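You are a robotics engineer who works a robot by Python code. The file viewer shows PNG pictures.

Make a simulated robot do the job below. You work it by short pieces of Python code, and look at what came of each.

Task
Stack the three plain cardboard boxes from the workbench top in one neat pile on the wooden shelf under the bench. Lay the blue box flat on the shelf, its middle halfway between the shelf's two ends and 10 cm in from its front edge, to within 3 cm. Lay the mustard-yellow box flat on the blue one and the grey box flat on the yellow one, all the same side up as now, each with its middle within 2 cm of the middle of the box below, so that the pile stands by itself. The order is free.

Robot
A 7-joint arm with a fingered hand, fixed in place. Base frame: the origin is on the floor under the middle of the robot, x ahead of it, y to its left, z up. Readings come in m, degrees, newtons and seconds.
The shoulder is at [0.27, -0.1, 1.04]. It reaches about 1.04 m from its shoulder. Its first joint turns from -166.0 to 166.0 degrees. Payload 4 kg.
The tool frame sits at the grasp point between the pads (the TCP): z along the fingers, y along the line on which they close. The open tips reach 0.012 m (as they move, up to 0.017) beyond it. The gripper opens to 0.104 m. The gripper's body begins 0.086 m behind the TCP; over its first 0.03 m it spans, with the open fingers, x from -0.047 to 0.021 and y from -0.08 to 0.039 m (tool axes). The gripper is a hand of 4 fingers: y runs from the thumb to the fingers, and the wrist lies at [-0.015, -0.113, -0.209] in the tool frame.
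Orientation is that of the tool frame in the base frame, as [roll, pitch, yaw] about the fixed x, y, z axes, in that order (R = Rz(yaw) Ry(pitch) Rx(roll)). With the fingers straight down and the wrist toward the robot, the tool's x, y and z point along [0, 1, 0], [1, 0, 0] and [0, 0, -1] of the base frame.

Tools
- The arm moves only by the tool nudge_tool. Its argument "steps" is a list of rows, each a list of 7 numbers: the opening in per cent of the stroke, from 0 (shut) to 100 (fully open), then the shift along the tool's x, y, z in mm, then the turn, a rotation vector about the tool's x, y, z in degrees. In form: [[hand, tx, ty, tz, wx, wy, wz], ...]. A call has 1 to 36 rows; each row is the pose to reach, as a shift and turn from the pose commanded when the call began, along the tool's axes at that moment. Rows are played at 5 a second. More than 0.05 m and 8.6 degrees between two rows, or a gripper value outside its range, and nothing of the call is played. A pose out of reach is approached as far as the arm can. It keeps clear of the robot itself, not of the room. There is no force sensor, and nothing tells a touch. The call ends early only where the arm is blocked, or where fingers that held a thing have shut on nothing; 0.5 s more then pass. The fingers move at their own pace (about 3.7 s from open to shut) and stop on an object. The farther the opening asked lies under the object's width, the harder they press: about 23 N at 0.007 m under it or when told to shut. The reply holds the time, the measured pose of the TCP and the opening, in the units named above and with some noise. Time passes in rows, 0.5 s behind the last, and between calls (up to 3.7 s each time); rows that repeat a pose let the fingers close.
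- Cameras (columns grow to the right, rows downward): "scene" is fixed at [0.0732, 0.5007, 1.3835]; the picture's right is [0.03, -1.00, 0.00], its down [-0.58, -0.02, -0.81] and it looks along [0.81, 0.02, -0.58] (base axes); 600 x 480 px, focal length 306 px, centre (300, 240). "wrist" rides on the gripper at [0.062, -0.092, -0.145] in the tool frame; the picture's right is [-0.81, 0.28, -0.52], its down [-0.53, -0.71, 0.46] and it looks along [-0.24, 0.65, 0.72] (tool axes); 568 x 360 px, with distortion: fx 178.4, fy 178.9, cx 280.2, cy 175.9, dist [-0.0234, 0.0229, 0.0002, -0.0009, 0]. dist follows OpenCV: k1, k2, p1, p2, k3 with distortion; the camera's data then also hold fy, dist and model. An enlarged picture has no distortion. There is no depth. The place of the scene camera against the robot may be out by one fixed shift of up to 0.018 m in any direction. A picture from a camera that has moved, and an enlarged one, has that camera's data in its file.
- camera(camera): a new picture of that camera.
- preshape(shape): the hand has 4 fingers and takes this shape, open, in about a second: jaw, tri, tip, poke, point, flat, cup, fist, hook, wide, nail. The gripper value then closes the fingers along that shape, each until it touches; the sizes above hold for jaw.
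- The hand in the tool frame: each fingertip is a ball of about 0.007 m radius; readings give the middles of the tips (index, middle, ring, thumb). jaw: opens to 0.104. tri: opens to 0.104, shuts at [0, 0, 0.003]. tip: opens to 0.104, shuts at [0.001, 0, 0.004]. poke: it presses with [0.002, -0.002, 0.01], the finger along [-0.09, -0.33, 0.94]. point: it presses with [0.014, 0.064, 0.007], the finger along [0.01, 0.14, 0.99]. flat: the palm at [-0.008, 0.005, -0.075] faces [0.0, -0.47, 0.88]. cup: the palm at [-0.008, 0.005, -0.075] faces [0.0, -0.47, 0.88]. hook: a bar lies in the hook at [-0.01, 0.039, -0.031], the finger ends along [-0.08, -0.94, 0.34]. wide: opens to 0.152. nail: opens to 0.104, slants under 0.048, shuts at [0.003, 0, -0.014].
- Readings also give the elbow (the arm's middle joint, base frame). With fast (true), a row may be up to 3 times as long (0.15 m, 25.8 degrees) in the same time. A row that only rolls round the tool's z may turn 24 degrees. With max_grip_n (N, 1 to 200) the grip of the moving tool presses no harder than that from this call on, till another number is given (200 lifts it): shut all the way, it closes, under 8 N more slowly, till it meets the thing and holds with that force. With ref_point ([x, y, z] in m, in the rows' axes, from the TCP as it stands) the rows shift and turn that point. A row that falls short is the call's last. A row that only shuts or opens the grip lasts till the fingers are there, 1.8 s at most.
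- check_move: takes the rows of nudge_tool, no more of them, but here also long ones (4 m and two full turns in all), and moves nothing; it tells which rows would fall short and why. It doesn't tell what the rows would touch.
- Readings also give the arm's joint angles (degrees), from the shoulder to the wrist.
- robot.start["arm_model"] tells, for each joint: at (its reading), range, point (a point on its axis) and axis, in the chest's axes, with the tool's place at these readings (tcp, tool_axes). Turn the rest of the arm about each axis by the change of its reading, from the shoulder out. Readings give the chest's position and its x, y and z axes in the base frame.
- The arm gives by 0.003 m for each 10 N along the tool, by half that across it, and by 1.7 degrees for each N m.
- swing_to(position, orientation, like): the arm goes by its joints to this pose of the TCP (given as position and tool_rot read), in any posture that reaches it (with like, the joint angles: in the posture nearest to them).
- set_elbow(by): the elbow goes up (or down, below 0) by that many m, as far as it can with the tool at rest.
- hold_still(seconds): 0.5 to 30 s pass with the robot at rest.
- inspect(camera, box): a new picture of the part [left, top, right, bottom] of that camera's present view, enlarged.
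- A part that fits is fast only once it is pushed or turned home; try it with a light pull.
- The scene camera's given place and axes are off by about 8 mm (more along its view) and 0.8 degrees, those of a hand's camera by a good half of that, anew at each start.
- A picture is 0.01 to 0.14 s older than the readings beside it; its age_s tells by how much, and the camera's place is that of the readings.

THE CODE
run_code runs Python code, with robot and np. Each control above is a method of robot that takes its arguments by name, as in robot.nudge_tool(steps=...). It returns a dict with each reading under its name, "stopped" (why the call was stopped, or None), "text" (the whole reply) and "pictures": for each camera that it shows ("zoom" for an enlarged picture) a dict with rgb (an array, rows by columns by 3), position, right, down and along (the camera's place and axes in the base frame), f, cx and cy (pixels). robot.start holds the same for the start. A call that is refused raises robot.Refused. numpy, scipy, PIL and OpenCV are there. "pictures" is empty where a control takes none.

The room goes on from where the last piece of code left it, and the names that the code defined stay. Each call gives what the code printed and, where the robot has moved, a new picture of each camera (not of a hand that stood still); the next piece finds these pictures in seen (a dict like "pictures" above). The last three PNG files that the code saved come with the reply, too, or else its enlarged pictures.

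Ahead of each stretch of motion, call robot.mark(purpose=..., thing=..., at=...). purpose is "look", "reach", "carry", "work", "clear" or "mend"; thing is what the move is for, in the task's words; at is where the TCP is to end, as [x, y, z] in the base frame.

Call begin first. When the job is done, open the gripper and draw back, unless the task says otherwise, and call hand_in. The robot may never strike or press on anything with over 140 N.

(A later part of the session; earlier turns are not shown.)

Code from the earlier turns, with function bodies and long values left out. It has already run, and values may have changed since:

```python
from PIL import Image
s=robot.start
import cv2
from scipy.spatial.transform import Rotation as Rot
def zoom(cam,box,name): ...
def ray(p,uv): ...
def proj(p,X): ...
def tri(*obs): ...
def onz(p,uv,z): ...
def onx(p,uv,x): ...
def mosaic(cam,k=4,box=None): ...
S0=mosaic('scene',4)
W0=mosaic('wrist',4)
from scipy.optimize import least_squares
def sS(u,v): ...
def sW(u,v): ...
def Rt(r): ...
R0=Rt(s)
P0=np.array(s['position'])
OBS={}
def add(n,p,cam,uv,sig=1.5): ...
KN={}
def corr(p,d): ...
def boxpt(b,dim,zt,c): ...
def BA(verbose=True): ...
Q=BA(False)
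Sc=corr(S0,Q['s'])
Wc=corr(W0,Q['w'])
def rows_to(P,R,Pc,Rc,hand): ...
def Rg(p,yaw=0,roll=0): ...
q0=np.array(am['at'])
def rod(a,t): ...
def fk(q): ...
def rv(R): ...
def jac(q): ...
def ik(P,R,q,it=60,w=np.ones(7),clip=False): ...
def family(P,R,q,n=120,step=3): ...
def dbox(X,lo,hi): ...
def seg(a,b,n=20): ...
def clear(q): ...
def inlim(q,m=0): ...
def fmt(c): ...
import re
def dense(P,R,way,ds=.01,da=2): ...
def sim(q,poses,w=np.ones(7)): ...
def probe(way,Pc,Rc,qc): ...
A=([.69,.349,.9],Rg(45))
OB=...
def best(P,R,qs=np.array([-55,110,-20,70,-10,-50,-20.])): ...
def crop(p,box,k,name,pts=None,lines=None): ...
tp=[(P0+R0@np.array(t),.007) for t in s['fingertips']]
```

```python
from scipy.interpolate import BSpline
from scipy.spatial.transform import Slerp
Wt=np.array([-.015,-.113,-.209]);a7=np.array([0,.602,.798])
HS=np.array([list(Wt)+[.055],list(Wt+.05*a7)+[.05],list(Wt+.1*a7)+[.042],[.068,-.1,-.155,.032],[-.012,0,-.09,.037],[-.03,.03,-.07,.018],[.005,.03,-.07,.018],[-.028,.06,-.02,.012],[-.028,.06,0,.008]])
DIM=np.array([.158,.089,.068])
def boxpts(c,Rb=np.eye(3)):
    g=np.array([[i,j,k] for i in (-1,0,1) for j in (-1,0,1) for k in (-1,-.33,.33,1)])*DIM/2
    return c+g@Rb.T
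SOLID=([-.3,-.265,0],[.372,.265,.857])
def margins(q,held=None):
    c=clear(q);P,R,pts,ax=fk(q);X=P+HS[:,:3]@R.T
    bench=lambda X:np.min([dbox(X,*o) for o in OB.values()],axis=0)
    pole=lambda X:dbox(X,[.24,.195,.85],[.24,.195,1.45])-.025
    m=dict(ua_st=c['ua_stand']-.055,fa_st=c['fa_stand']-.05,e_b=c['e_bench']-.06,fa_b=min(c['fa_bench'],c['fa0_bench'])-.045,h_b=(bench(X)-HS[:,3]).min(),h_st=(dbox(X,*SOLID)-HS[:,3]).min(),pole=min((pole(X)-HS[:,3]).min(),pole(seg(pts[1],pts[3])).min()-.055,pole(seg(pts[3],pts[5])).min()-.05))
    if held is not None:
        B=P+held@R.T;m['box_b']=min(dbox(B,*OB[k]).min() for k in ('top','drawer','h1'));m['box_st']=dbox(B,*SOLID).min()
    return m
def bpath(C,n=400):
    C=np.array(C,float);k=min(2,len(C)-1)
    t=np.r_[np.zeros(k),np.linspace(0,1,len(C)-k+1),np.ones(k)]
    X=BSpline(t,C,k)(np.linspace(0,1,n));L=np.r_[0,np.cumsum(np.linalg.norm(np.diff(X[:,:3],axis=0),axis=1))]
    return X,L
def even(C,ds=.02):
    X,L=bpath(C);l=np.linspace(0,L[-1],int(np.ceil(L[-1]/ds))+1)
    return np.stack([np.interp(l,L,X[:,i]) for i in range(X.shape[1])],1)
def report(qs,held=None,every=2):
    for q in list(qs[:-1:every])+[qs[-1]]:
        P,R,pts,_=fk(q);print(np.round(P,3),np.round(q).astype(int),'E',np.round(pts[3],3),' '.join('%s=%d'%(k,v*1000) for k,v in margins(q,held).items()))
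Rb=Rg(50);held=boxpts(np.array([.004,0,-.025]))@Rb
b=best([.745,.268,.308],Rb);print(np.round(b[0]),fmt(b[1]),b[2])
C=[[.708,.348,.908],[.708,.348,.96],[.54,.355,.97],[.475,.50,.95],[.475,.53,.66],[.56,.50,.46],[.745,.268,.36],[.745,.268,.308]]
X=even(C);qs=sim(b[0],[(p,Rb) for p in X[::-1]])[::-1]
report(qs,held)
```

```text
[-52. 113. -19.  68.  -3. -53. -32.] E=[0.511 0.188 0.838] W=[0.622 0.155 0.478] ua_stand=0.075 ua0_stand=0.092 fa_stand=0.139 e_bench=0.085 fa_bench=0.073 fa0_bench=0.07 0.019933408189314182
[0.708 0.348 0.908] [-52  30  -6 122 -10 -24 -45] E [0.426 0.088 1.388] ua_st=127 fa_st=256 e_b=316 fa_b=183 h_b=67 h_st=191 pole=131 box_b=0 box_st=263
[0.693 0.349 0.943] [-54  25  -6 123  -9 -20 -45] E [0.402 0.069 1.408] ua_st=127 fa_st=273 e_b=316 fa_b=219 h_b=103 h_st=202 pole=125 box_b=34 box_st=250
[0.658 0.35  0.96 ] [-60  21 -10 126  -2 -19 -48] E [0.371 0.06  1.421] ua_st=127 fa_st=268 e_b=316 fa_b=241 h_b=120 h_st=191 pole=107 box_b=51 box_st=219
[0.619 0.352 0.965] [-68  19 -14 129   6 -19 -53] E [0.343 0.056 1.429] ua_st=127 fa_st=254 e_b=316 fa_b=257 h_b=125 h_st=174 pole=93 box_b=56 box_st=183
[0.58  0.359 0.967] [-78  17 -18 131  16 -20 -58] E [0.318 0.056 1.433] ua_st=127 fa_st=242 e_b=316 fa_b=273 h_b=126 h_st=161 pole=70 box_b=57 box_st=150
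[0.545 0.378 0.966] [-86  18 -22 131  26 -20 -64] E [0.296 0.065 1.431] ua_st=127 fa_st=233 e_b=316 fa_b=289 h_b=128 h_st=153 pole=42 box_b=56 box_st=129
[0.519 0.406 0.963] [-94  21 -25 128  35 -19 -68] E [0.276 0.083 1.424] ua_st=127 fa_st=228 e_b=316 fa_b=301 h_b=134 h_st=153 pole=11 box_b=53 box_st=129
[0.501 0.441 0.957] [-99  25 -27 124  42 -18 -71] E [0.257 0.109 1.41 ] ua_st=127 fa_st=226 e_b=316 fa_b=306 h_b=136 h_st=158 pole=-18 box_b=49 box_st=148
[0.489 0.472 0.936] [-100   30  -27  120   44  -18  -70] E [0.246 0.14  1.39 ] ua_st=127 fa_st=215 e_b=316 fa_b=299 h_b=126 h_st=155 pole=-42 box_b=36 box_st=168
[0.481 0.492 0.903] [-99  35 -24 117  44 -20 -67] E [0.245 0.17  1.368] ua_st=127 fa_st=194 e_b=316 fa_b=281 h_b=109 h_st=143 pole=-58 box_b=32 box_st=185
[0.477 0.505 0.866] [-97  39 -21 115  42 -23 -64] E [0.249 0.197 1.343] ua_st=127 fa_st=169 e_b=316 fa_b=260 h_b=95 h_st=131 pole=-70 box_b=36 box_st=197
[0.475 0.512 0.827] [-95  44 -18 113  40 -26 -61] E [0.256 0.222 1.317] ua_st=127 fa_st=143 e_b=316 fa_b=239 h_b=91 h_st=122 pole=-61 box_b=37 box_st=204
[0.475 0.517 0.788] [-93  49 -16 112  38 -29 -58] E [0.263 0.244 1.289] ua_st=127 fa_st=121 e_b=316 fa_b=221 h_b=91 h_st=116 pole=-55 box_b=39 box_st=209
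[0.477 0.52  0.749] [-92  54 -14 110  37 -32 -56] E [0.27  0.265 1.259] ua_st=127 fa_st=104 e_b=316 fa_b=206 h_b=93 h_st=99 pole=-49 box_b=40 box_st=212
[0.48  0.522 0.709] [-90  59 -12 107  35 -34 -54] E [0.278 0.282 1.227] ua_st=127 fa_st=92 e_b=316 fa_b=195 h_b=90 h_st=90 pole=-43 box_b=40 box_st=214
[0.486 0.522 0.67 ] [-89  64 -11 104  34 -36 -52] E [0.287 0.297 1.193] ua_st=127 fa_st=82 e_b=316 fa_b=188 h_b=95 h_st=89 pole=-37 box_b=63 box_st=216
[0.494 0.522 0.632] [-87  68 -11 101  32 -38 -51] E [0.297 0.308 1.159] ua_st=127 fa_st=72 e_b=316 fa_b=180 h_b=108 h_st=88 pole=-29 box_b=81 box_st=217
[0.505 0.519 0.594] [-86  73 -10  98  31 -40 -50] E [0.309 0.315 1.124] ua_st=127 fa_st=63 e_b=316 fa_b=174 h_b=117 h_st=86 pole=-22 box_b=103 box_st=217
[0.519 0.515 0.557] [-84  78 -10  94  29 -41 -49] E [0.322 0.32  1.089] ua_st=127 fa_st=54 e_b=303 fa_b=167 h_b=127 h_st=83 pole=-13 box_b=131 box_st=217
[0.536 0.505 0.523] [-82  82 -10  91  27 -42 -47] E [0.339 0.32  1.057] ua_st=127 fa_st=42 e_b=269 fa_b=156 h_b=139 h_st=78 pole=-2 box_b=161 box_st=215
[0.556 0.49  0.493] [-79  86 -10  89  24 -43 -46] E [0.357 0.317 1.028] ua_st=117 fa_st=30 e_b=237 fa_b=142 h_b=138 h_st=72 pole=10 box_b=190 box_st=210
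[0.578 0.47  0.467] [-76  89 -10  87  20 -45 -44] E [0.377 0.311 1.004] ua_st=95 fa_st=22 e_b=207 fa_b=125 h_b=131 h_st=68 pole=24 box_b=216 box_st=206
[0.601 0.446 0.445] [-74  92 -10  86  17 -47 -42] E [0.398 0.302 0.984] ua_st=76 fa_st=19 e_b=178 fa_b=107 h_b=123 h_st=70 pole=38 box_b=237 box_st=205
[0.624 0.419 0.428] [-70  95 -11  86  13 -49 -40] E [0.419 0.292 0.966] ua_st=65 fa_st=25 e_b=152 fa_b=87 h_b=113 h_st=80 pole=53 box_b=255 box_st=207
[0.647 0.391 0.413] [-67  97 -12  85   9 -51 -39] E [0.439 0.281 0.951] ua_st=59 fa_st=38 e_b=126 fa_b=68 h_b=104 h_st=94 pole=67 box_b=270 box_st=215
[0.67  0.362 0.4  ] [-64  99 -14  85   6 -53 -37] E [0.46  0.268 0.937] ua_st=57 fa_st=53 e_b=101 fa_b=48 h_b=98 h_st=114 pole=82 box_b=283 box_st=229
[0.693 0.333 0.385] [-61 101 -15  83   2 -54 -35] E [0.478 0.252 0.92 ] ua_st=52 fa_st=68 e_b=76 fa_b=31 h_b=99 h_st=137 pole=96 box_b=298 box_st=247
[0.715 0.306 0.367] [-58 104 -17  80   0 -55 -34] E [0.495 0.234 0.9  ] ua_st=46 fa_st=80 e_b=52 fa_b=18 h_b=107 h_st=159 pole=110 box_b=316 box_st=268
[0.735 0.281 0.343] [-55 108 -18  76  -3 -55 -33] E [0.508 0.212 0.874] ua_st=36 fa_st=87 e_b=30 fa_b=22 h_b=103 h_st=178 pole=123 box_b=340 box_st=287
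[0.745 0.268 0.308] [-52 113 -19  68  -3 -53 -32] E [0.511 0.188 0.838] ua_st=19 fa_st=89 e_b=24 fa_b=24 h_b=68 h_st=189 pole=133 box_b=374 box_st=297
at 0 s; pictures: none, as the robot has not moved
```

```python
tail=[([.55,.5,.9],Rg(45)),([.55,.5,.45],Rg(45)),([.55,.2,.45],Rg(45))]
tail2=[([.55,.5,.9],Rg(45)),([.55,.5,.45],Rg(45)),([.6,.42,.40],Rg(45)),([.6,.42,.1],Rg(45))]
loop=[([.69,.349,.9],Rg(45)),([.69,.349,.9],Rg(85,-50)),([.9,.0,.9],Rg(85,-70)),([.9,.0,.9],Rg(45,-50))]
loop2=[([.69,.349,.9],Rg(60,-30)),([.69,.349,1.2],Rg(60,-30)),([.9,.0,1.2],Rg(60,-50)),([.9,.0,.9],Rg(60,-50))]
for tl in (tail,tail2):
  for pre in [[A],[A]*20,loop+[A],[A]+loop[::-1],loop2+[loop2[0]],[loop2[0]]+loop2[::-1]]:
    try: probe(pre+tl,P0,R0,q0)
    except robot.Refused as e: print(e)
```

```text
would fall short: row 4 (row 4: the arm would meet the robot's body; short by 0.063 m and 0.0 degrees; another posture of the arm reaches the last pose)
    [0.55 0.26 0.45] [ -65.   95.   -3.  112. -167.   81.  132.] E=[0.45  0.278 0.961] W=[0.413 0.146 0.609] ua_stand=0.127 ua0_stand=0.157 fa_stand=0.062 e_bench=0.183 fa_bench=0.157 fa0_bench=0.147
would fall short: row 23 (row 23: the arm would meet the robot's body; short by 0.062 m and 0.0 degrees; another posture of the arm reaches the last pose)
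    [0.55 0.26 0.45] [ -65.   95.   -3.  112. -167.   81.  132.] E=[0.45  0.278 0.961] W=[0.413 0.146 0.609] ua_stand=0.127 ua0_stand=0.157 fa_stand=0.062 e_bench=0.183 fa_bench=0.157 fa0_bench=0.147
would fall short: row 8 (row 8: the arm would meet the robot's body; short by 0.06 m and 0.0 degrees; another posture of the arm reaches the last pose)
    [0.55 0.26 0.45] [ -56.   95.    3.  112. -171.   83.  123.] E=[0.502 0.249 0.961] W=[0.413 0.146 0.609] ua_stand=0.14 ua0_stand=0.164 fa_stand=0.089 e_bench=0.146 fa_bench=0.119 fa0_bench=0.11
would fall short: row 8 (row 8: the arm would meet the robot's body; short by 0.06 m and 0.0 degrees; another posture of the arm reaches the last pose)
    [0.55 0.26 0.45] [ -73.   96.   -9.  112. -163.   79.  141.] E=[0.402 0.296 0.956] W=[0.413 0.146 0.609] ua_stand=0.106 ua0_stand=0.142 fa_stand=0.033 e_bench=0.221 fa_bench=0.19 fa0_bench=0.182
would fall short: row 8 (row 8: the arm would meet the robot's body; short by 0.06 m and 0.0 degrees; another posture of the arm reaches the last pose)
    [0.55 0.26 0.45] [-87.  99. -18. 112.  22. -73. -24.] E=[0.308 0.31  0.933] W=[0.413 0.147 0.608] ua_stand=0.085 ua0_stand=0.12 fa_stand=-0.011 e_bench=0.3 fa_bench=0.237 fa0_bench=0.237
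would fall short: row 8 (row 8: the arm would meet the robot's body; short by 0.06 m and 0.0 degrees; another posture of the arm reaches the last pose)
    [0.55 0.26 0.45] [-122.  118.  -38.  112. -152.   54.  199.] E=[0.102 0.217 0.812] W=[0.413 0.147 0.609] ua_stand=-0.022 ua0_stand=-0.017 fa_stand=-0.002 e_bench=0.376 fa_bench=0.242 fa0_bench=0.242
would fall short: row 5 (row 5: the arm would meet the robot's body; short by 0.225 m and 0.0 degrees; no clear posture reaches the last pose from here)
    [0.6    0.42   0.3226] [ -66.  111.   -1.   65. -160.   51.  121.] E=[0.429 0.249 0.853] W=[0.463 0.306 0.481] ua_stand=0.041 ua0_stand=0.067 fa_stand=0.057 e_bench=0.167 fa_bench=0.163 fa0_bench=0.163
would fall short: row 24 (row 24: the arm would meet the robot's body; short by 0.221 m and 0.0 degrees; no clear posture reaches the last pose from here)
    [0.6    0.42   0.3226] [ -66.  111.   -1.   65. -160.   51.  121.] E=[0.429 0.249 0.853] W=[0.463 0.306 0.481] ua_stand=0.041 ua0_stand=0.067 fa_stand=0.057 e_bench=0.167 fa_bench=0.163 fa0_bench=0.163
would fall short: row 9 (row 9: the arm would meet the robot's body; short by 0.225 m and 0.0 degrees; no clear posture reaches the last pose from here)
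    [0.6    0.42   0.3226] [ -60.  111.    6.   65. -165.   53.  113.] E=[0.46  0.232 0.852] W=[0.463 0.306 0.481] ua_stand=0.058 ua0_stand=0.085 fa_stand=0.088 e_bench=0.136 fa_bench=0.136 fa0_bench=0.142
would fall short: row 9 (row 9: the arm would meet the robot's body; short by 0.225 m and 0.0 degrees; no clear posture reaches the last pose from here)
    [0.6    0.42   0.3226] [ -71.  111.   -8.   65. -157.   49.  128.] E=[0.4   0.259 0.851] W=[0.463 0.306 0.481] ua_stand=0.02 ua0_stand=0.042 fa_stand=0.028 e_bench=0.196 fa_bench=0.187 fa0_bench=0.185
would fall short: row 9 (row 9: the arm would meet the robot's body; short by 0.221 m and 0.0 degrees; no clear posture reaches the last pose from here)
    [0.6    0.42   0.3226] [-81. 113. -20.  65.  30. -44. -39.] E=[0.342 0.268 0.837] W=[0.463 0.307 0.481] ua_stand=-0.01 ua0_stand=0.021 fa_stand=0.003 e_bench=0.254 fa_bench=0.232 fa0_bench=0.232
would fall short: row 9 (row 9: the arm would meet the robot's body; short by 0.221 m and 0.0 degrees; no clear posture reaches the last pose from here)
    [0.6    0.42   0.3226] [-107.  131.  -56.   65. -141.   25.  187.] E=[0.213 0.202 0.745] W=[0.463 0.307 0.481] ua_stand=-0.021 ua0_stand=-0.019 fa_stand=0.065 e_bench=0.356 fa_bench=0.274 fa0_bench=0.275
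at 0 s; pictures: scene, wrist
```

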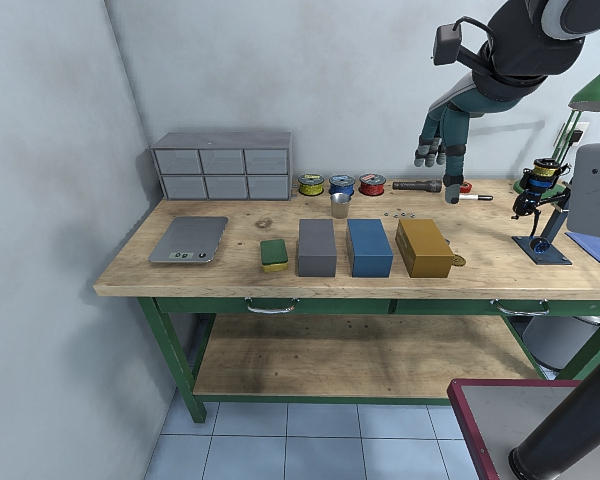

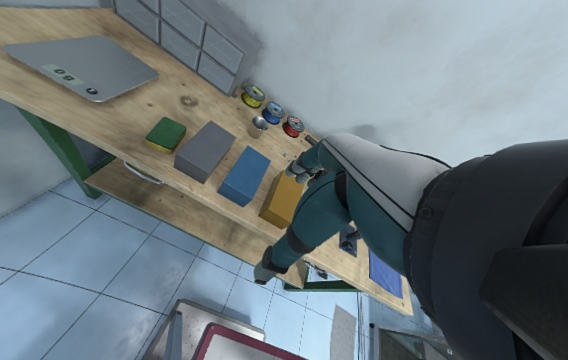

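```python
def tcpW(W,R):return np.array(W)-R@Wt
def chk(way,Pc,Rc):
    r=robot.check_move(steps=[rows_to(P,R,Pc,Rc,100) for P,R in way])
    return r['text'].split('\n')[0]
def ikb(P,R,q,qref,it=300,w=np.ones(7),g=.3):
    q=np.array(q,float)
    for _ in range(it):
        p,r,J=jac(q);e=np.r_[P-p,rv(R@r.T)]
        Ji=J.T@np.linalg.inv(J@J.T+1e-6*np.eye(6))
        dq=Ji@e+g*(np.eye(7)-Ji@J)@(w*np.radians(qref-q))
        m=np.abs(dq).max();q+=np.degrees(dq*min(1,.2/m))
        if m<2e-4:break
    return q,np.linalg.norm(e)
def simb(q,poses,qref,**k):
    qs=[]
    for a in poses:
        q,e=ikb(a[0],a[1],q,qref,**k);qs.append(q)
    return np.array(qs)
DATA=[]
for nm,R in [('45',Rg(45)),('30',Rg(30)),('R0',Rg(90,-90)),('60,-45',Rg(60,-45)),('60,-90',Rg(60,-90)),('90,-135',Rg(90,-135)),('120,-90',Rg(120,-90)),('30,-45',Rg(30,-45))]:
  for Wp in [[(.55,.4,1.1),(.55,.4,.6),(.463,.306,.6),(.463,.306,.3)],[(.55,.4,1.1),(.55,.4,.6),(.62,.155,.6),(.62,.155,.3)],[(.55,.4,1.1),(.55,.4,.6),(.55,.15,.6),(.3,.15,.6)]]:
    way=[(tcpW(W,R),R) for W in Wp]
    t=chk(way,P0,R0);m=re.search(r'row (\d+): (.*?); short by ([\d.]+) m',t)
    if not m or int(m[1])!=4: print(nm,t);continue
    d=np.array(Wp[-2])-Wp[-1];Wend=np.array(Wp[-1])+d/np.linalg.norm(d)*float(m[3])
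    way[-1]=(tcpW(Wend,R),R);D=dense(P0,R0,way,.04,8);DATA.append((nm,m[2],D))
    q=simb(q0,D,q0)[-1];c=clear(q)
    print(nm,m[2][:22],Wend,np.round(q),np.round(c['E'],3),np.round([c['ua_stand'],c['ua0_stand'],c['fa_stand']],3))
```

```text
45 the arm would meet the [0.463 0.306 0.478] [ -72.  112.   -9.   65. -156.   49.  129.] [0.395 0.259 0.847] [0.014 0.036 0.023]
45 would fall short: row 3, 4 (row 3: joint 5 at its end (1 is at the shoulder); short by 0.211 m and 0.0 degrees; no clear posture reaches the last pose from here)
45 would fall short: row 3, 4 (row 3: the arm would meet the robot's body; short by 0.188 m and 0.0 degrees; another posture of the arm reaches the last pose)
30 the arm would meet the [0.463 0.306 0.472] [ -79.  114.  -18.   63. -141.   54.  122.] [0.354 0.262 0.832] [-0.015  0.015 -0.003]
30 the arm would meet the [0.62  0.155 0.468] [ -59.  117.  -27.   66. -162.   62.  136.] [0.474 0.199 0.814] [0.047 0.059 0.102]
30 every row is in reach
R0 the arm would meet the [0.463 0.306 0.447] [-92. 125. -38.  56. -23.   8. 135.] [0.284 0.231 0.772] [-0.02  -0.021  0.038]
R0 joint 2, 7 at its end  [0.62  0.155 0.433] [-72. 132. -50.  56.   5.  -9. 101.] [0.393 0.172 0.735] [-0.017 -0.023  0.078]
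R0 every row is in reach
60,-45 the arm would meet the [0.463 0.306 0.449] [ -72.  117.  -10.   57. -112.   36.  133.] [0.388 0.242 0.814] [-0.004  0.009  0.016]
60,-45 joint 2 at its end (1  [0.62  0.155 0.433] [ -42.  119.   -7.   56. -149.   38.  140.] [0.538 0.131 0.802] [0.069 0.088 0.166]
60,-45 every row is in reach
60,-90 the arm would meet the [0.463 0.306 0.45 ] [-75. 117. -13.  57. -54.  39. 121.] [0.376 0.245 0.813] [-0.011 -0.003  0.004]
60,-90 joint 2 at its end (1  [0.62  0.155 0.433] [-56. 122. -27.  56. -67.  25. 126.] [0.474 0.172 0.782] [0.033 0.044 0.106]
60,-90 every row is in reach
90,-135 joint 2, 7 at its end  [0.463 0.306 0.536] [-84. 106. -21.  77. -19.  22. 149.] [0.33  0.294 0.89 ] [0.041 0.078 0.03 ]
90,-135 joint 2, 7 at its end  [0.62  0.155 0.434] [-59. 124. -31.  56. -25.  17. 143.] [0.46  0.176 0.776] [0.025 0.032 0.094]
90,-135 joint 2, 7 at its end  [0.464 0.15  0.6  ] [-88. 103. -26. 107.   6.  -5. 128.] [0.304 0.303 0.907] [ 0.06   0.094 -0.004]
120,-90 joint 5, 7 at its end  [0.463 0.306 0.601] [-92. 100. -29.  89.  26. -32.  88.] [0.279 0.312 0.932] [0.084 0.117 0.045]
120,-90 would fall short: row 3, 4 (row 3: joint 5, 7 at its end (1 is at the shoulder); short by 0.14 m and 1.0 degrees; no clear posture reaches the last pose from here)
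120,-90 would fall short: row 3, 4 (row 3: joint 5, 7 at its end (1 is at the shoulder); short by 0.148 m and 1.0 degrees; another posture of the arm reaches the last pose)
30,-45 the arm would meet the [0.463 0.306 0.449] [-79. 118. -19.  57. -84.  50. 104.] [0.352 0.247 0.806] [-0.02  -0.011  0.004]
30,-45 joint 2 at its end (1  [0.62  0.155 0.433] [ -56.  122.  -27.   56. -111.   46.  119.] [0.475 0.171 0.782] [0.034 0.045 0.106]
30,-45 every row is in reach
at 0 s; pictures: scene, wrist
```

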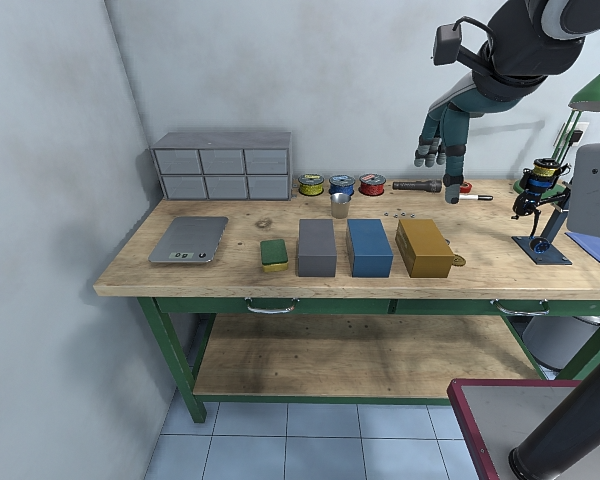

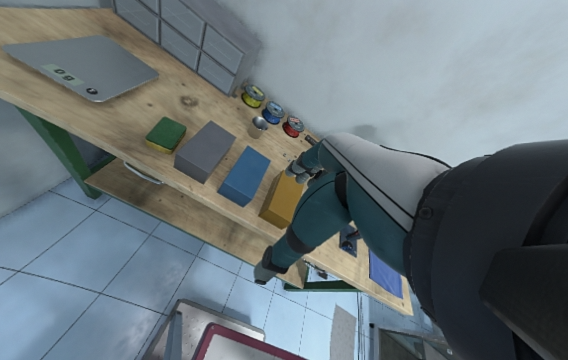

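```python
def poses(C,ds=.02):
    return [(x[:3],Rg(x[3],x[4])) for x in even(C,ds)]
def summ(qs,held=None,skip=0):
    M=[margins(q,held) for q in qs[skip:]]
    return ' '.join('%s=%d'%(k,min(m[k] for m in M)*1000) for k in M[0])
qf,_=ik(np.array([.745,.268,.308]),Rb,b[0]+np.array([-2,0,-2,0,1,0,2]))
print(fmt(clear(qf)))
for yw,ym in [(0,.5),(15,.47),(30,.45),(40,.42),(50,.42)]:
    C=[[.708,.348,.908,50,0],[.708,.348,.965,50,0],[.56,.36,.975,50,0.2*yw],[.47,ym,.95,50,yw],[.475,ym+.02,.66,50,yw],[.55,ym,.46,50,yw*.7],[.745,.268,.36,50,0],[.745,.268,.308,50,0]]
    qs=sim(qf,poses(C)[::-1])[::-1]
    print(yw,np.round(qs[0]),summ(qs,held,3))
    if yw==30:report(qs,held,3)
```

```text
E=[0.503 0.192 0.835] W=[0.622 0.155 0.478] ua_stand=0.07 ua0_stand=0.086 fa_stand=0.131 e_bench=0.093 fa_bench=0.08 fa0_bench=0.075
0 [-52.  30.  -6. 122. -10. -24. -44.] ua_st=15 fa_st=13 e_b=32 fa_b=25 h_b=68 h_st=62 pole=-76 box_b=32 box_st=138
15 [-59.  30. -14. 122. -17. -25. -35.] ua_st=15 fa_st=11 e_b=32 fa_b=24 h_b=68 h_st=26 pole=-32 box_b=25 box_st=129
30 [-67.  32. -25. 122. -24. -27. -25.] ua_st=15 fa_st=10 e_b=32 fa_b=23 h_b=68 h_st=7 pole=-10 box_b=21 box_st=119
[0.708 0.348 0.908] [-67  32 -25 122 -24 -27 -25] E [0.385 0.127 1.381] ua_st=127 fa_st=256 e_b=316 fa_b=183 h_b=67 h_st=191 pole=80 box_b=0 box_st=263
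[0.682 0.35  0.958] [-70  24 -24 123 -25 -21 -25] E [0.358 0.088 1.411] ua_st=127 fa_st=279 e_b=316 fa_b=234 h_b=117 h_st=205 pole=79 box_b=48 box_st=242
[0.625 0.355 0.971] [-79  20 -28 128 -18 -20 -30] E [0.323 0.07  1.426] ua_st=127 fa_st=264 e_b=316 fa_b=258 h_b=130 h_st=184 pole=69 box_b=61 box_st=192
[0.567 0.37  0.971] [-87  18 -30 132 -14 -20 -34] E [0.3   0.062 1.432] ua_st=127 fa_st=247 e_b=316 fa_b=274 h_b=131 h_st=165 pole=59 box_b=61 box_st=147
[0.518 0.402 0.963] [-87  18 -25 132 -19 -22 -33] E [0.296 0.067 1.43 ] ua_st=127 fa_st=233 e_b=316 fa_b=281 h_b=143 h_st=152 pole=45 box_b=54 box_st=123
[0.486 0.436 0.931] [-85  24 -20 130 -25 -28 -31] E [0.303 0.103 1.412] ua_st=127 fa_st=199 e_b=316 fa_b=258 h_b=144 h_st=118 pole=29 box_b=26 box_st=119
[0.475 0.452 0.875] [-85  32 -19 129 -24 -35 -32] E [0.307 0.155 1.378] ua_st=127 fa_st=146 e_b=316 fa_b=216 h_b=130 h_st=66 pole=-1 box_b=27 box_st=126
[0.472 0.459 0.817] [-85  41 -18 127 -21 -42 -34] E [0.311 0.204 1.335] ua_st=127 fa_st=93 e_b=316 fa_b=175 h_b=127 h_st=18 pole=-10 box_b=29 box_st=131
[0.474 0.463 0.758] [-85  50 -18 124 -18 -48 -35] E [0.316 0.245 1.285] ua_st=127 fa_st=45 e_b=316 fa_b=143 h_b=116 h_st=9 pole=-10 box_b=51 box_st=135
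[0.48  0.465 0.699] [-84  58 -17 121 -15 -52 -36] E [0.324 0.276 1.231] ua_st=127 fa_st=19 e_b=316 fa_b=124 h_b=110 h_st=13 pole=-7 box_b=57 box_st=139
[0.49  0.465 0.64 ] [-83  66 -16 116 -13 -55 -36] E [0.333 0.299 1.174] ua_st=127 fa_st=12 e_b=316 fa_b=116 h_b=105 h_st=18 pole=-3 box_b=70 box_st=144
[0.505 0.462 0.583] [-81  74 -16 110 -10 -57 -36] E [0.346 0.312 1.118] ua_st=127 fa_st=10 e_b=305 fa_b=115 h_b=106 h_st=25 pole=3 box_b=108 box_st=150
[0.526 0.455 0.529] [-79  82 -15 104  -8 -58 -36] E [0.362 0.315 1.063] ua_st=127 fa_st=11 e_b=257 fa_b=113 h_b=120 h_st=35 pole=13 box_b=155 box_st=157
[0.557 0.436 0.482] [-76  88 -15  98  -6 -58 -36] E [0.383 0.31  1.016] ua_st=106 fa_st=13 e_b=210 fa_b=103 h_b=108 h_st=49 pole=28 box_b=201 box_st=165
[0.593 0.407 0.445] [-73  93 -16  94  -5 -59 -35] E [0.408 0.298 0.978] ua_st=73 fa_st=21 e_b=167 fa_b=86 h_b=98 h_st=72 pole=45 box_b=237 box_st=179
[0.633 0.372 0.418] [-68  97 -17  90  -4 -59 -33] E [0.435 0.282 0.949] ua_st=56 fa_st=36 e_b=128 fa_b=65 h_b=91 h_st=101 pole=65 box_b=265 box_st=202
[0.673 0.335 0.396] [-64 100 -18  87  -4 -59 -32] E [0.463 0.262 0.925] ua_st=49 fa_st=56 e_b=92 fa_b=42 h_b=91 h_st=132 pole=85 box_b=287 box_st=233
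[0.711 0.299 0.368] [-59 105 -20  82  -4 -58 -31] E [0.487 0.237 0.896] ua_st=41 fa_st=71 e_b=57 fa_b=24 h_b=105 h_st=162 pole=105 box_b=314 box_st=266
[0.742 0.271 0.327] [-55 111 -21  72  -3 -55 -30] E [0.503 0.205 0.854] ua_st=24 fa_st=81 e_b=32 fa_b=26 h_b=88 h_st=186 pole=123 box_b=355 box_st=294
[0.745 0.268 0.308] [-54 114 -21  68  -2 -53 -30] E [0.503 0.192 0.835] ua_st=15 fa_st=81 e_b=32 fa_b=30 h_b=68 h_st=189 pole=127 box_b=374 box_st=297
40 [-74.  34. -34. 122. -31. -29. -15.] ua_st=15 fa_st=12 e_b=32 fa_b=22 h_b=68 h_st=17 pole=-9 box_b=22 box_st=102
50 [-81.  37. -43. 122. -36. -32.  -6.] ua_st=15 fa_st=22 e_b=32 fa_b=22 h_b=52 h_st=48 pole=-16 box_b=25 box_st=109
at 0 s; pictures: none, as the robot has not moved
```

```python
Ppre=np.array([.678,.348,.962])
F=family(Ppre,Rb,np.array([-56,25,-10,123,-12,-21,-40.]),10,2)
qpre=min(F,key=lambda q:abs(q[2]+10));print(np.round(qpre,1))
for t in np.linspace(0,1,11):
    q=q0+(qpre-q0)*t;P=fk(q)[0];d=Ppre-P0;u=np.clip((P-P0)@d/(d@d),0,1)
    print(np.round(P,3),round(np.linalg.norm(P-P0-u*d),3),' '.join('%s=%d'%(k,v*1000) for k,v in margins(q).items()))
def eul(R):return [float(a) for a in Rot.from_matrix(R).as_euler('xyz',degrees=True)]
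print(eul(Rb))
```

```text
[-58.5  21.8 -10.3 124.   -9.1 -18.1 -43. ]
[0.479 0.325 1.183] 0.001 ua_st=127 fa_st=487 e_b=316 fa_b=544 h_b=329 h_st=359 pole=21
[0.486 0.337 1.149] 0.02 ua_st=127 fa_st=460 e_b=316 fa_b=510 h_b=292 h_st=337 pole=35
[0.495 0.348 1.117] 0.036 ua_st=127 fa_st=434 e_b=316 fa_b=476 h_b=257 h_st=320 pole=48
[0.507 0.356 1.088] 0.048 ua_st=127 fa_st=410 e_b=316 fa_b=443 h_b=226 h_st=311 pole=60
[0.522 0.362 1.061] 0.056 ua_st=127 fa_st=386 e_b=316 fa_b=411 h_b=199 h_st=307 pole=71
[0.541 0.367 1.037] 0.06 ua_st=127 fa_st=364 e_b=316 fa_b=379 h_b=177 h_st=302 pole=82
[0.562 0.37  1.016] 0.058 ua_st=127 fa_st=343 e_b=316 fa_b=349 h_b=159 h_st=283 pole=91
[0.587 0.37  0.997] 0.052 ua_st=127 fa_st=324 e_b=316 fa_b=319 h_b=145 h_st=255 pole=100
[0.615 0.367 0.982] 0.04 ua_st=127 fa_st=308 e_b=316 fa_b=291 h_b=134 h_st=231 pole=107
[0.646 0.36  0.97 ] 0.023 ua_st=127 fa_st=293 e_b=316 fa_b=265 h_b=127 h_st=213 pole=109
[0.678 0.348 0.962] 0.0 ua_st=127 fa_st=280 e_b=316 fa_b=239 h_b=121 h_st=205 pole=112
[180.0, 40.00000000000001, 180.0]
at 0 s; pictures: none, as the robot has not moved
```

```python
LOG=[]
def show(r,held=None):
    global cur
    cur=r;LOG.append(r);print(r['text']);q=np.array(r['joint angles']);P,R,pts,_=fk(q)
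    print('model err',P-r['position'],'E',pts[3],' '.join('%s=%d'%(k,v*1000) for k,v in margins(q,held).items()))
robot.mark(purpose='reach',thing='blue box',at=[.71,.348,.908])
r=robot.preshape(shape='tri');show(r)
r=robot.swing_to(position=list(map(float,Ppre)),orientation=eul(Rb),like=list(map(float,qpre)));show(r)
Pc,Rc=Ppre.copy(),Rb.copy()
```

```text
clock: 0.9
position: [0.4792, 0.326, 1.1819]
tool_rot: [-179.9, 0.0, 90.0]
finger_gap: 0.1021
shape: tri
fingertips: [[0.0079, 0.0573, 0.0033], [-0.0084, 0.0591, 0.0044], [-0.0246, -0.0071, -0.05], [0.0006, -0.0594, 0.0022]]
joint angles: [-76.4, 1.3, 0.6, 105.5, -38.9, 68.9, 90.2]
elbow: [0.2811, -0.0526, 1.4634]
chest position: [0.2725, -0.0002, 1.0383]
chest axes: [[1.0, 0.0, -0.0013], [0.0, 1.0, 0.0001], [0.0013, -0.0001, 1.0]]
model err [ 0.0002 -0.0011  0.0008] E [ 0.2824 -0.052   1.4624] ua_st=127 fa_st=486 e_b=316 fa_b=543 h_b=329 h_st=359 pole=21
clock: 4.0
position: [0.6797, 0.3491, 0.9599]
tool_rot: [-180.0, 40.0, -180.0]
finger_gap: 0.1019
shape: tri
fingertips: [[0.0079, 0.0573, 0.0033], [-0.0084, 0.0591, 0.0044], [-0.0248, -0.0081, -0.0555], [-0.0001, -0.0601, 0.0021]]
joint angles: [-58.0, 21.9, -9.9, 123.9, -8.8, -18.2, -43.6]
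elbow: [0.3786, 0.0613, 1.42]
chest position: [0.2727, -0.0001, 1.0382]
chest axes: [[1.0, 0.0, -0.0016], [0.0, 1.0, -0.0001], [0.0016, 0.0001, 1.0]]
model err [ 0.0001 -0.0016  0.0022] E [0.3802 0.0611 1.4181] ua_st=127 fa_st=280 e_b=316 fa_b=239 h_b=122 h_st=205 pole=113
at 4 s; pictures: scene, wrist
```

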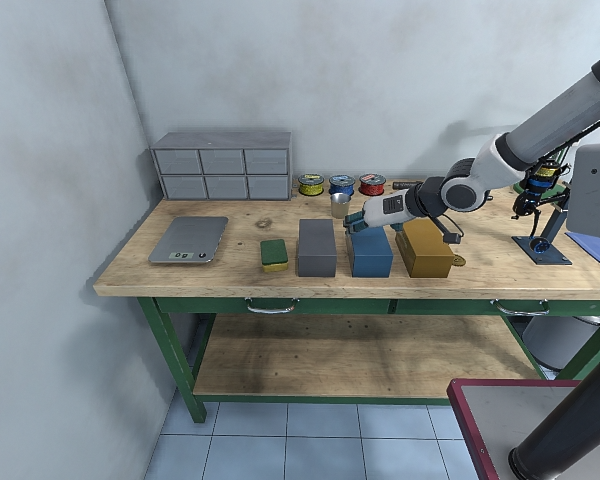

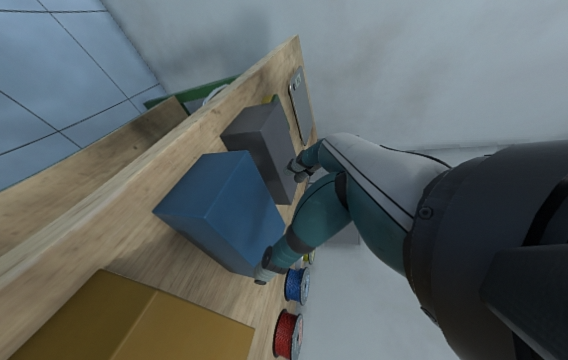

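```python
r1=cur
S1=mosaic('scene',4,[300,40,600,280]);W1=mosaic('wrist',4,[0,0,400,360])
Image.fromarray(S1['rgb']).save('S1.png');Image.fromarray(W1['rgb']).save('W1.png')
for r_,W_ in ((s,W0),(r1,W1)):
    R_=Rt(r_);print(R_.T@(W_['position']-r_['position']),R_.T@W_['along'],R_.T@W_['right'])
W1c=corr(W1,Q['w'])
for b_ in 'gby':
    for c in ('bl','br','fl','fr','fl0','fr0','br0','bl0'):print(b_,c,np.round(proj(W1c,boxpt(Q[b_],Q['dim'],Q['zt'][0],c))[0]),end='; ')
    print()
```

```text
[ 0.0609 -0.0904 -0.1472] [-0.2424  0.6459  0.724 ] [-0.8114  0.274  -0.5163]
[ 0.0614 -0.092  -0.1452] [-0.2464  0.6454  0.723 ] [-0.8093  0.2734 -0.5199]
g bl [1201.  691.]; g br [1161.  827.]; g fl [1116.  406.]; g fr [1036.  529.]; g fl0 [974. 433.]; g fr0 [870. 549.]; g br0 [1033.  818.]; g bl0 [1088.  693.]; 
b bl [1137.  905.]; b br [1068. 1139.]; b fl [984. 606.]; b fr [802. 885.]; b fl0 [805. 620.]; b fr0 [589. 858.]; b br0 [ 909. 1096.]; b bl0 [1001.  890.]; 
y bl [1012. 1332.]; y br [ 852. 1872.]; y fl [ 611. 1179.]; y fr [-350. 2645.]; y fl0 [ 385. 1087.]; y fr0 [-410. 1965.]; y br0 [ 644. 1697.]; y bl0 [ 837. 1262.];
at 4 s; pictures: S1.png, W1.png
```

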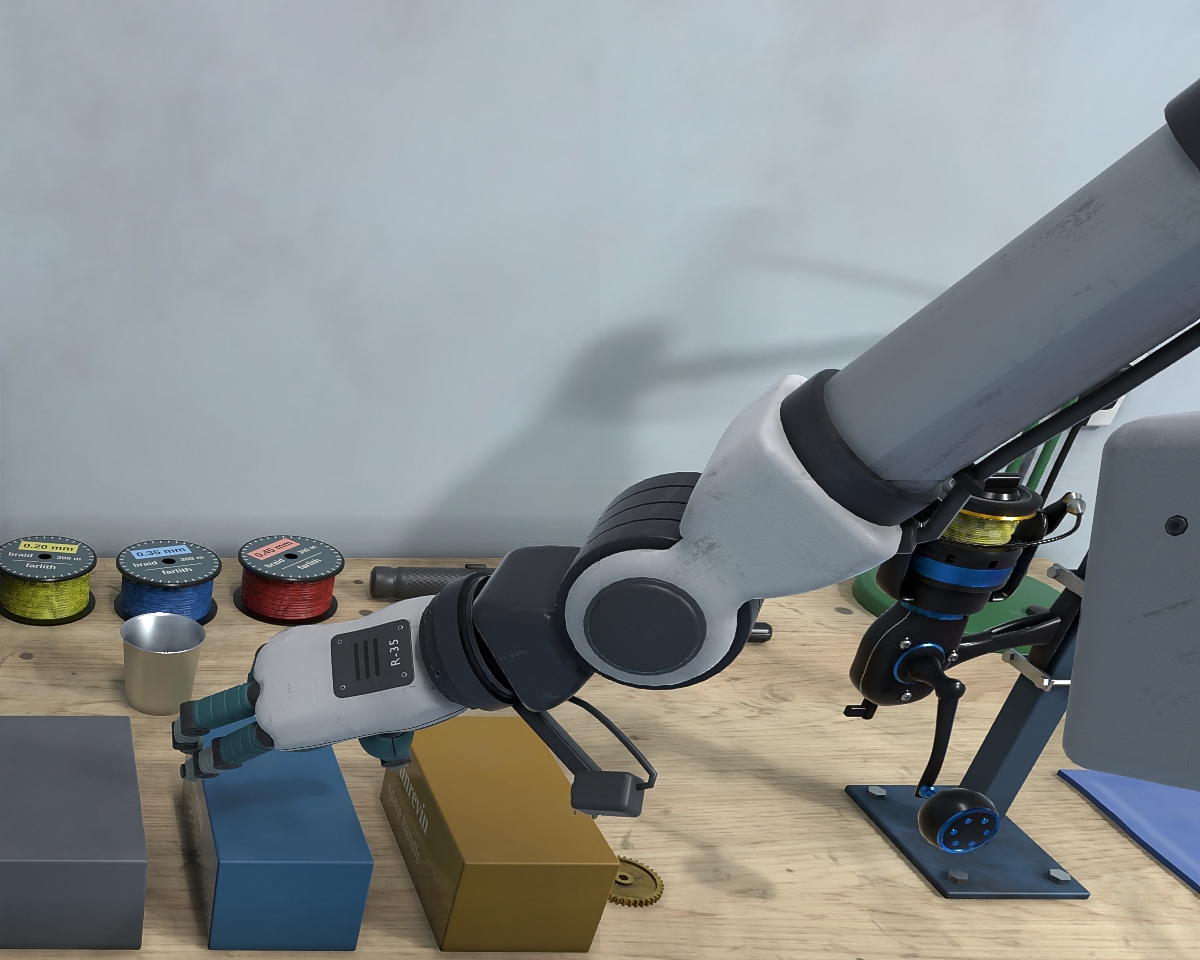

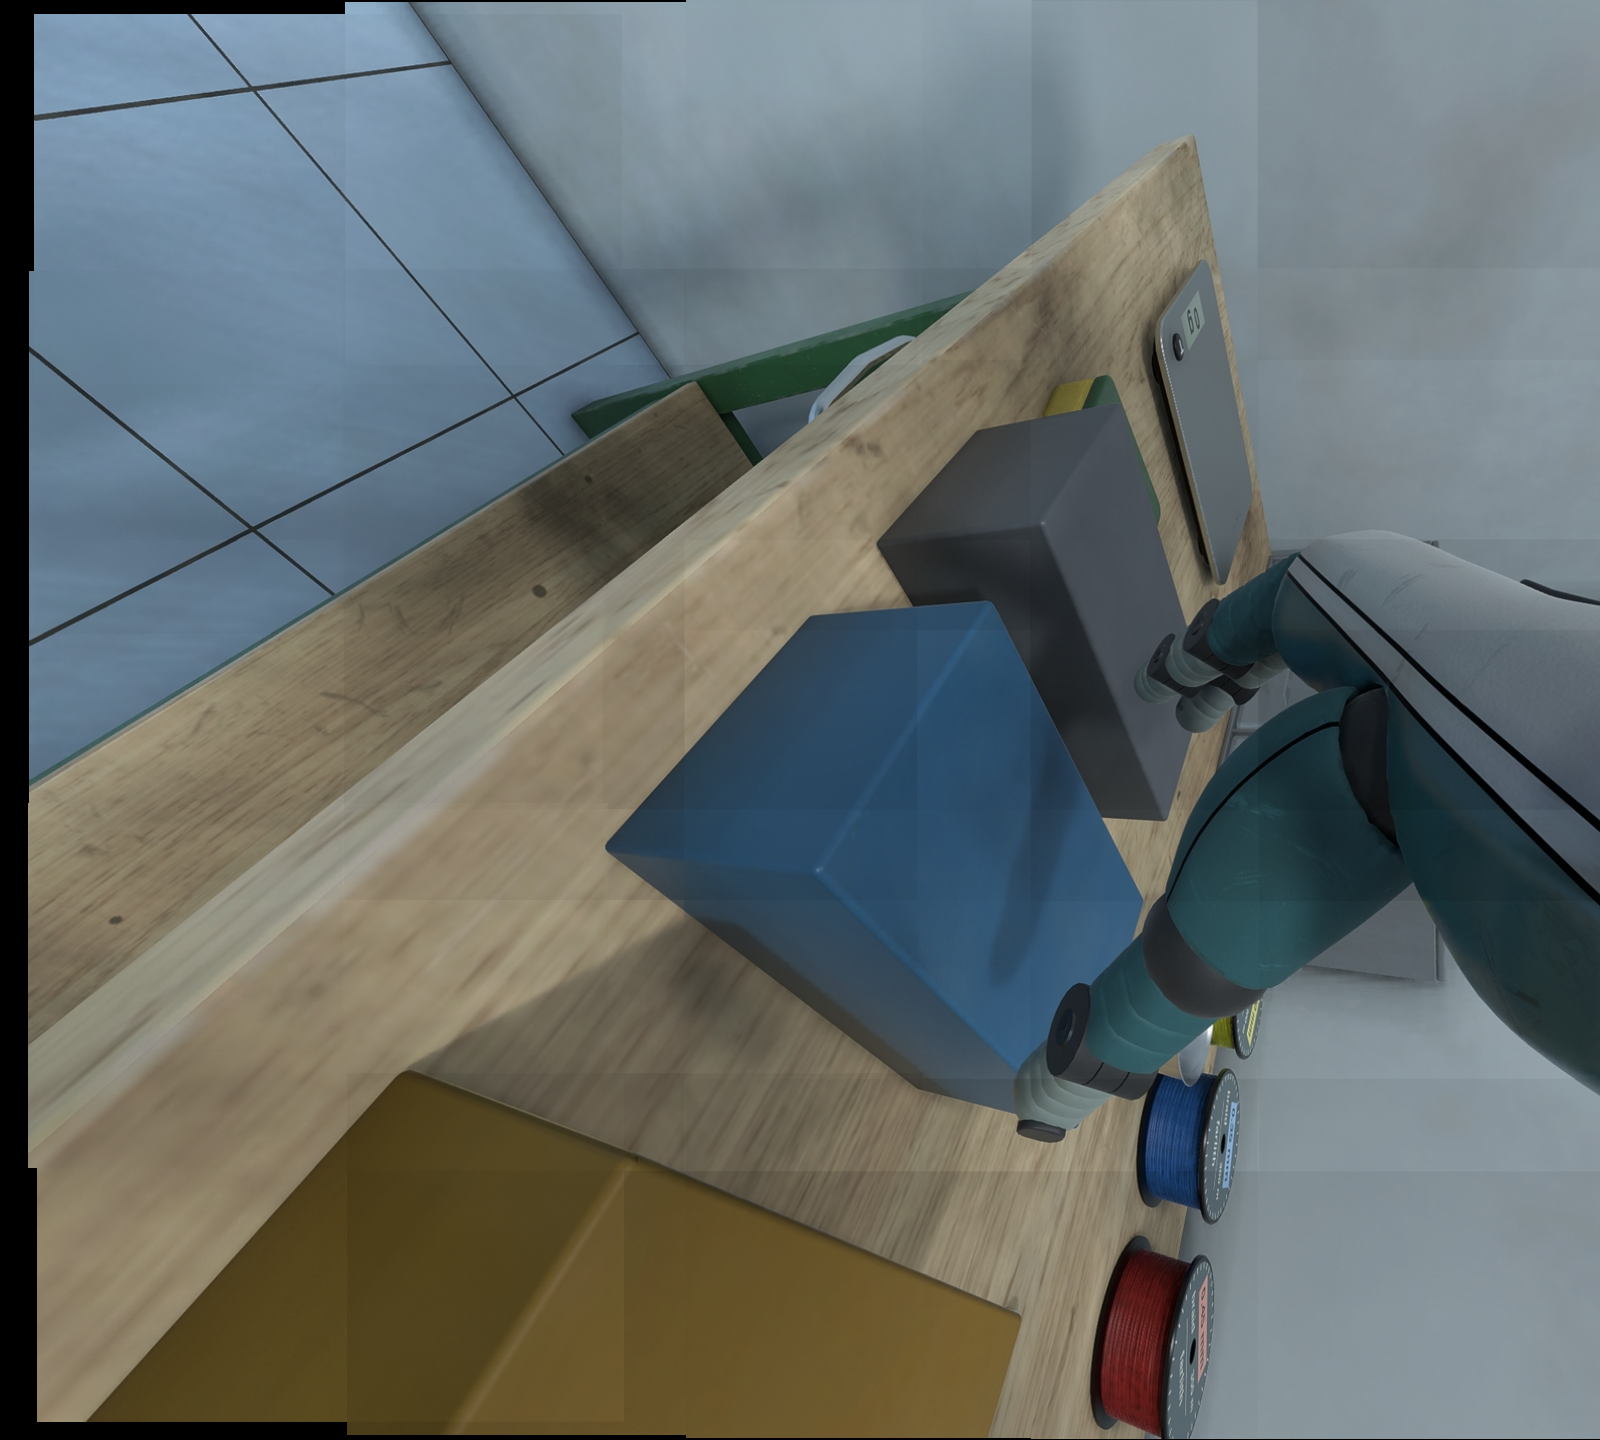

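```python
for n,uv in {'B_g_br':(1166,821),'B_g_fl':(1121,403),'B_g_fr':(1043,524),'B_g_fl0':(979,430),'B_g_fr0':(876,544),'B_b_bl':(1143,897),'B_b_fl':(991,600),'B_b_fr':(818,871),'B_b_fl0':(811,615),'B_b_fr0':(603,847),'B_b_br0':(919,1088),'B_y_bl':(1023,1314),'B_y_fl':(637,1156),'B_y_fl0':(406,1067),'F_0_0':(514,396),'F_0_1':(252,529),'F_1_0':(254,89),'H_fl':(696,382),'H_k3':(588,479),'H_k2':(539,591),'H_k5':(115,920),'X_T':(1179,346),'X_s2':(1223,1143),'X_s3':(1193,1350)}.items():
    add(n,W1,'w',sW(*uv),3 if n[0]=='B' else 1.5)
R1=Rt(r1);P1=np.array(r1['position'])
for i,uv in [(0,(1156,682)),(1,(1197,711)),(3,(1048,1103))]:
    n='K_1tip%d'%i;KN[n]=P1+R1@np.array(r1['fingertips'][i]);add(n,W1,'w',sW(*uv),6)
add('K_1tip0',S1,'s',(191,769),4)
def BA(verbose=True):
    P={'s':np.zeros(6),'w':np.zeros(6),'zt':np.array([.85]),'zs':np.array([.25]),'tile':np.array([.61,.88,0,.3]),'dim':np.array([.155,.088,.068]),'g':np.array([.71,.478,0]),'b':np.array([.71,.348,0]),'y':np.array([.71,.21,0])}
    vid=lambda p:'V%.3f_%.3f_%.3f'%tuple(p['position'])
    for n,o in OBS.items():
        if n[0]=='T': P[n]=onz(o[0][0],o[0][2],.85)[:2]
        if n[0]=='H': P[n]=onz(o[0][0],o[0][2],.25)[:2]
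        if n[0]=='X': P[n]=tri(*[(corr(a[0],Q[a[1]]),a[2]) for a in o])[0]
        for a in o:
            if a[1]=='w':P[vid(a[0])]=np.zeros(6)
    keys=list(P);idx=np.cumsum([0]+[len(P[k]) for k in keys])
    un=lambda x:{k:x[idx[i]:idx[i+1]] for i,k in enumerate(keys)}
    def pt(n,Q):
        if n[0]=='T':return np.r_[Q[n],Q['zt']]
        if n[0]=='H':return np.r_[Q[n],Q['zs']]
        if n[0]=='X':return Q[n]
        if n[0]=='K':return KN[n]
        if n[0]=='F':
            _,i,j=n.split('_');x,y,a,t=Q['tile'];i=-int(i)*t;j=-int(j)*t
            return np.array([x+np.cos(a)*i-np.sin(a)*j,y+np.sin(a)*i+np.cos(a)*j,0])
        if n[0]=='B':
            _,b,c=n.split('_');return boxpt(Q[b],Q['dim'],Q['zt'][0],c)
    def res(x,show=False):
        Q=un(x);r=[Q['s'][:3]/.014,Q['s'][3:]/np.radians(.8),Q['w'][:3]/.004,Q['w'][3:]/np.radians(.5)]
        r+=[Q[k]/np.array([.001]*3+[.003]*3) for k in keys if k[0]=='V']
        cache={}
        for n,o in OBS.items():
            X=pt(n,Q);e=[]
            for p,c,uv,sg in o:
                if id(p) not in cache: cache[id(p)]=corr(p,Q[c]+(Q[vid(p)] if c=='w' else 0))
                e.append(proj(cache[id(p)],X)[0]-uv);r.append(e[-1]/sg)
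            if show and np.abs(np.concatenate(e)).max()>3: print(n,X,np.round(np.concatenate(e),1))
        return np.concatenate(r)
    sol=least_squares(res,np.concatenate([P[k] for k in keys]),loss='soft_l1',f_scale=2,x_scale='jac')
    Qn=un(sol.x);sd=un(np.sqrt(np.diag(np.linalg.inv(sol.jac.T@sol.jac))))
    if verbose: res(sol.x,True)
    for k in keys[:9]+[k for k in keys if k[0]=='V']: print(k,Qn[k],'+-',sd[k])
    return Qn
Q=BA()
Sc=corr(S0,Q['s']);S1c=corr(S1,Q['s']);zt=Q['zt'][0];zs=Q['zs'][0]
print(Q['H_fl'],Q['H_fr'],Q['X_stand'])
q=np.array(cur['joint angles']);P,R,pts,ax=fk(q)
crop(S1c,[0,0,1200,960],1,'ov',[(x,.04) for x in seg(pts[4],pts[5],5)]+[(P+R@h[:3],h[3]) for h in HS])
robot.camera(camera='scene');
```

```text
H_k5 [0.7413 0.2751 0.2438] [-89.1 -58.9 -25.6 -60.8  -5.3   0.8]
F_0_1 [0.6147 0.5884 0.    ] [-0.1  0.2  0.4  0.   3.5  0.2]
B_g_fr [0.6336 0.4361 0.9179] [ 0.6  0.3 -3.1 -2.8  0.  -0.3]
K_tip0 [0.5371 0.3318 1.1795] [-0.7 -2.4  0.6  3.2]
K_tip2 [0.5387 0.2977 1.1817] [ 1.1 -2.   3.6  9.2]
K_tip3 [0.4198 0.3266 1.1799] [-2.2  1.9 -1.3 -4.6]
K_1tip0 [0.6758 0.4064 0.9523] [-0.4 -0.6  5.6  1.8]
K_1tip1 [0.689  0.4082 0.9619] [-0.9 -4. ]
K_1tip3 [0.6811 0.289  0.9584] [ 1.6 -9.1]
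s [-0.0005  0.016   0.0197 -0.004  -0.0043  0.0144] +- [0.0025 0.0019 0.0021 0.0024 0.0036 0.0033]
w [-0.0031 -0.0005 -0.0039  0.0127 -0.0067 -0.0004] +- [0.0009 0.0011 0.0014 0.0039 0.0025 0.0038]
zt [0.8499] +- [0.0011]
zs [0.2438] +- [0.0029]
tile [0.614  0.8879 0.0025 0.2995] +- [0.0029 0.0022 0.0047 0.0004]
dim [0.1577 0.0889 0.068 ] +- [0.001  0.0005 0.0006]
g [0.7123 0.4807 0.0021] +- [0.0013 0.0011 0.0064]
b [0.7117 0.3512 0.0007] +- [0.0014 0.0009 0.0057]
y [0.7119 0.2118 0.0005] +- [0.0017 0.001  0.0059]
V0.389_0.387_1.329 [-0.0008  0.0003  0.0002  0.0013 -0.0003 -0.0022] +- [0.0009 0.0009 0.0009 0.0026 0.0024 0.0026]
V0.539_0.257_1.032 [ 0.0006 -0.0004 -0.0004 -0.0001 -0.0004  0.0021] +- [0.0009 0.0009 0.0009 0.0025 0.0024 0.0025]
[0.6604 0.9285] [ 0.6618 -0.3812] [0.3672 0.2538 0.8576]
at 4 s; pictures: ov.png
```

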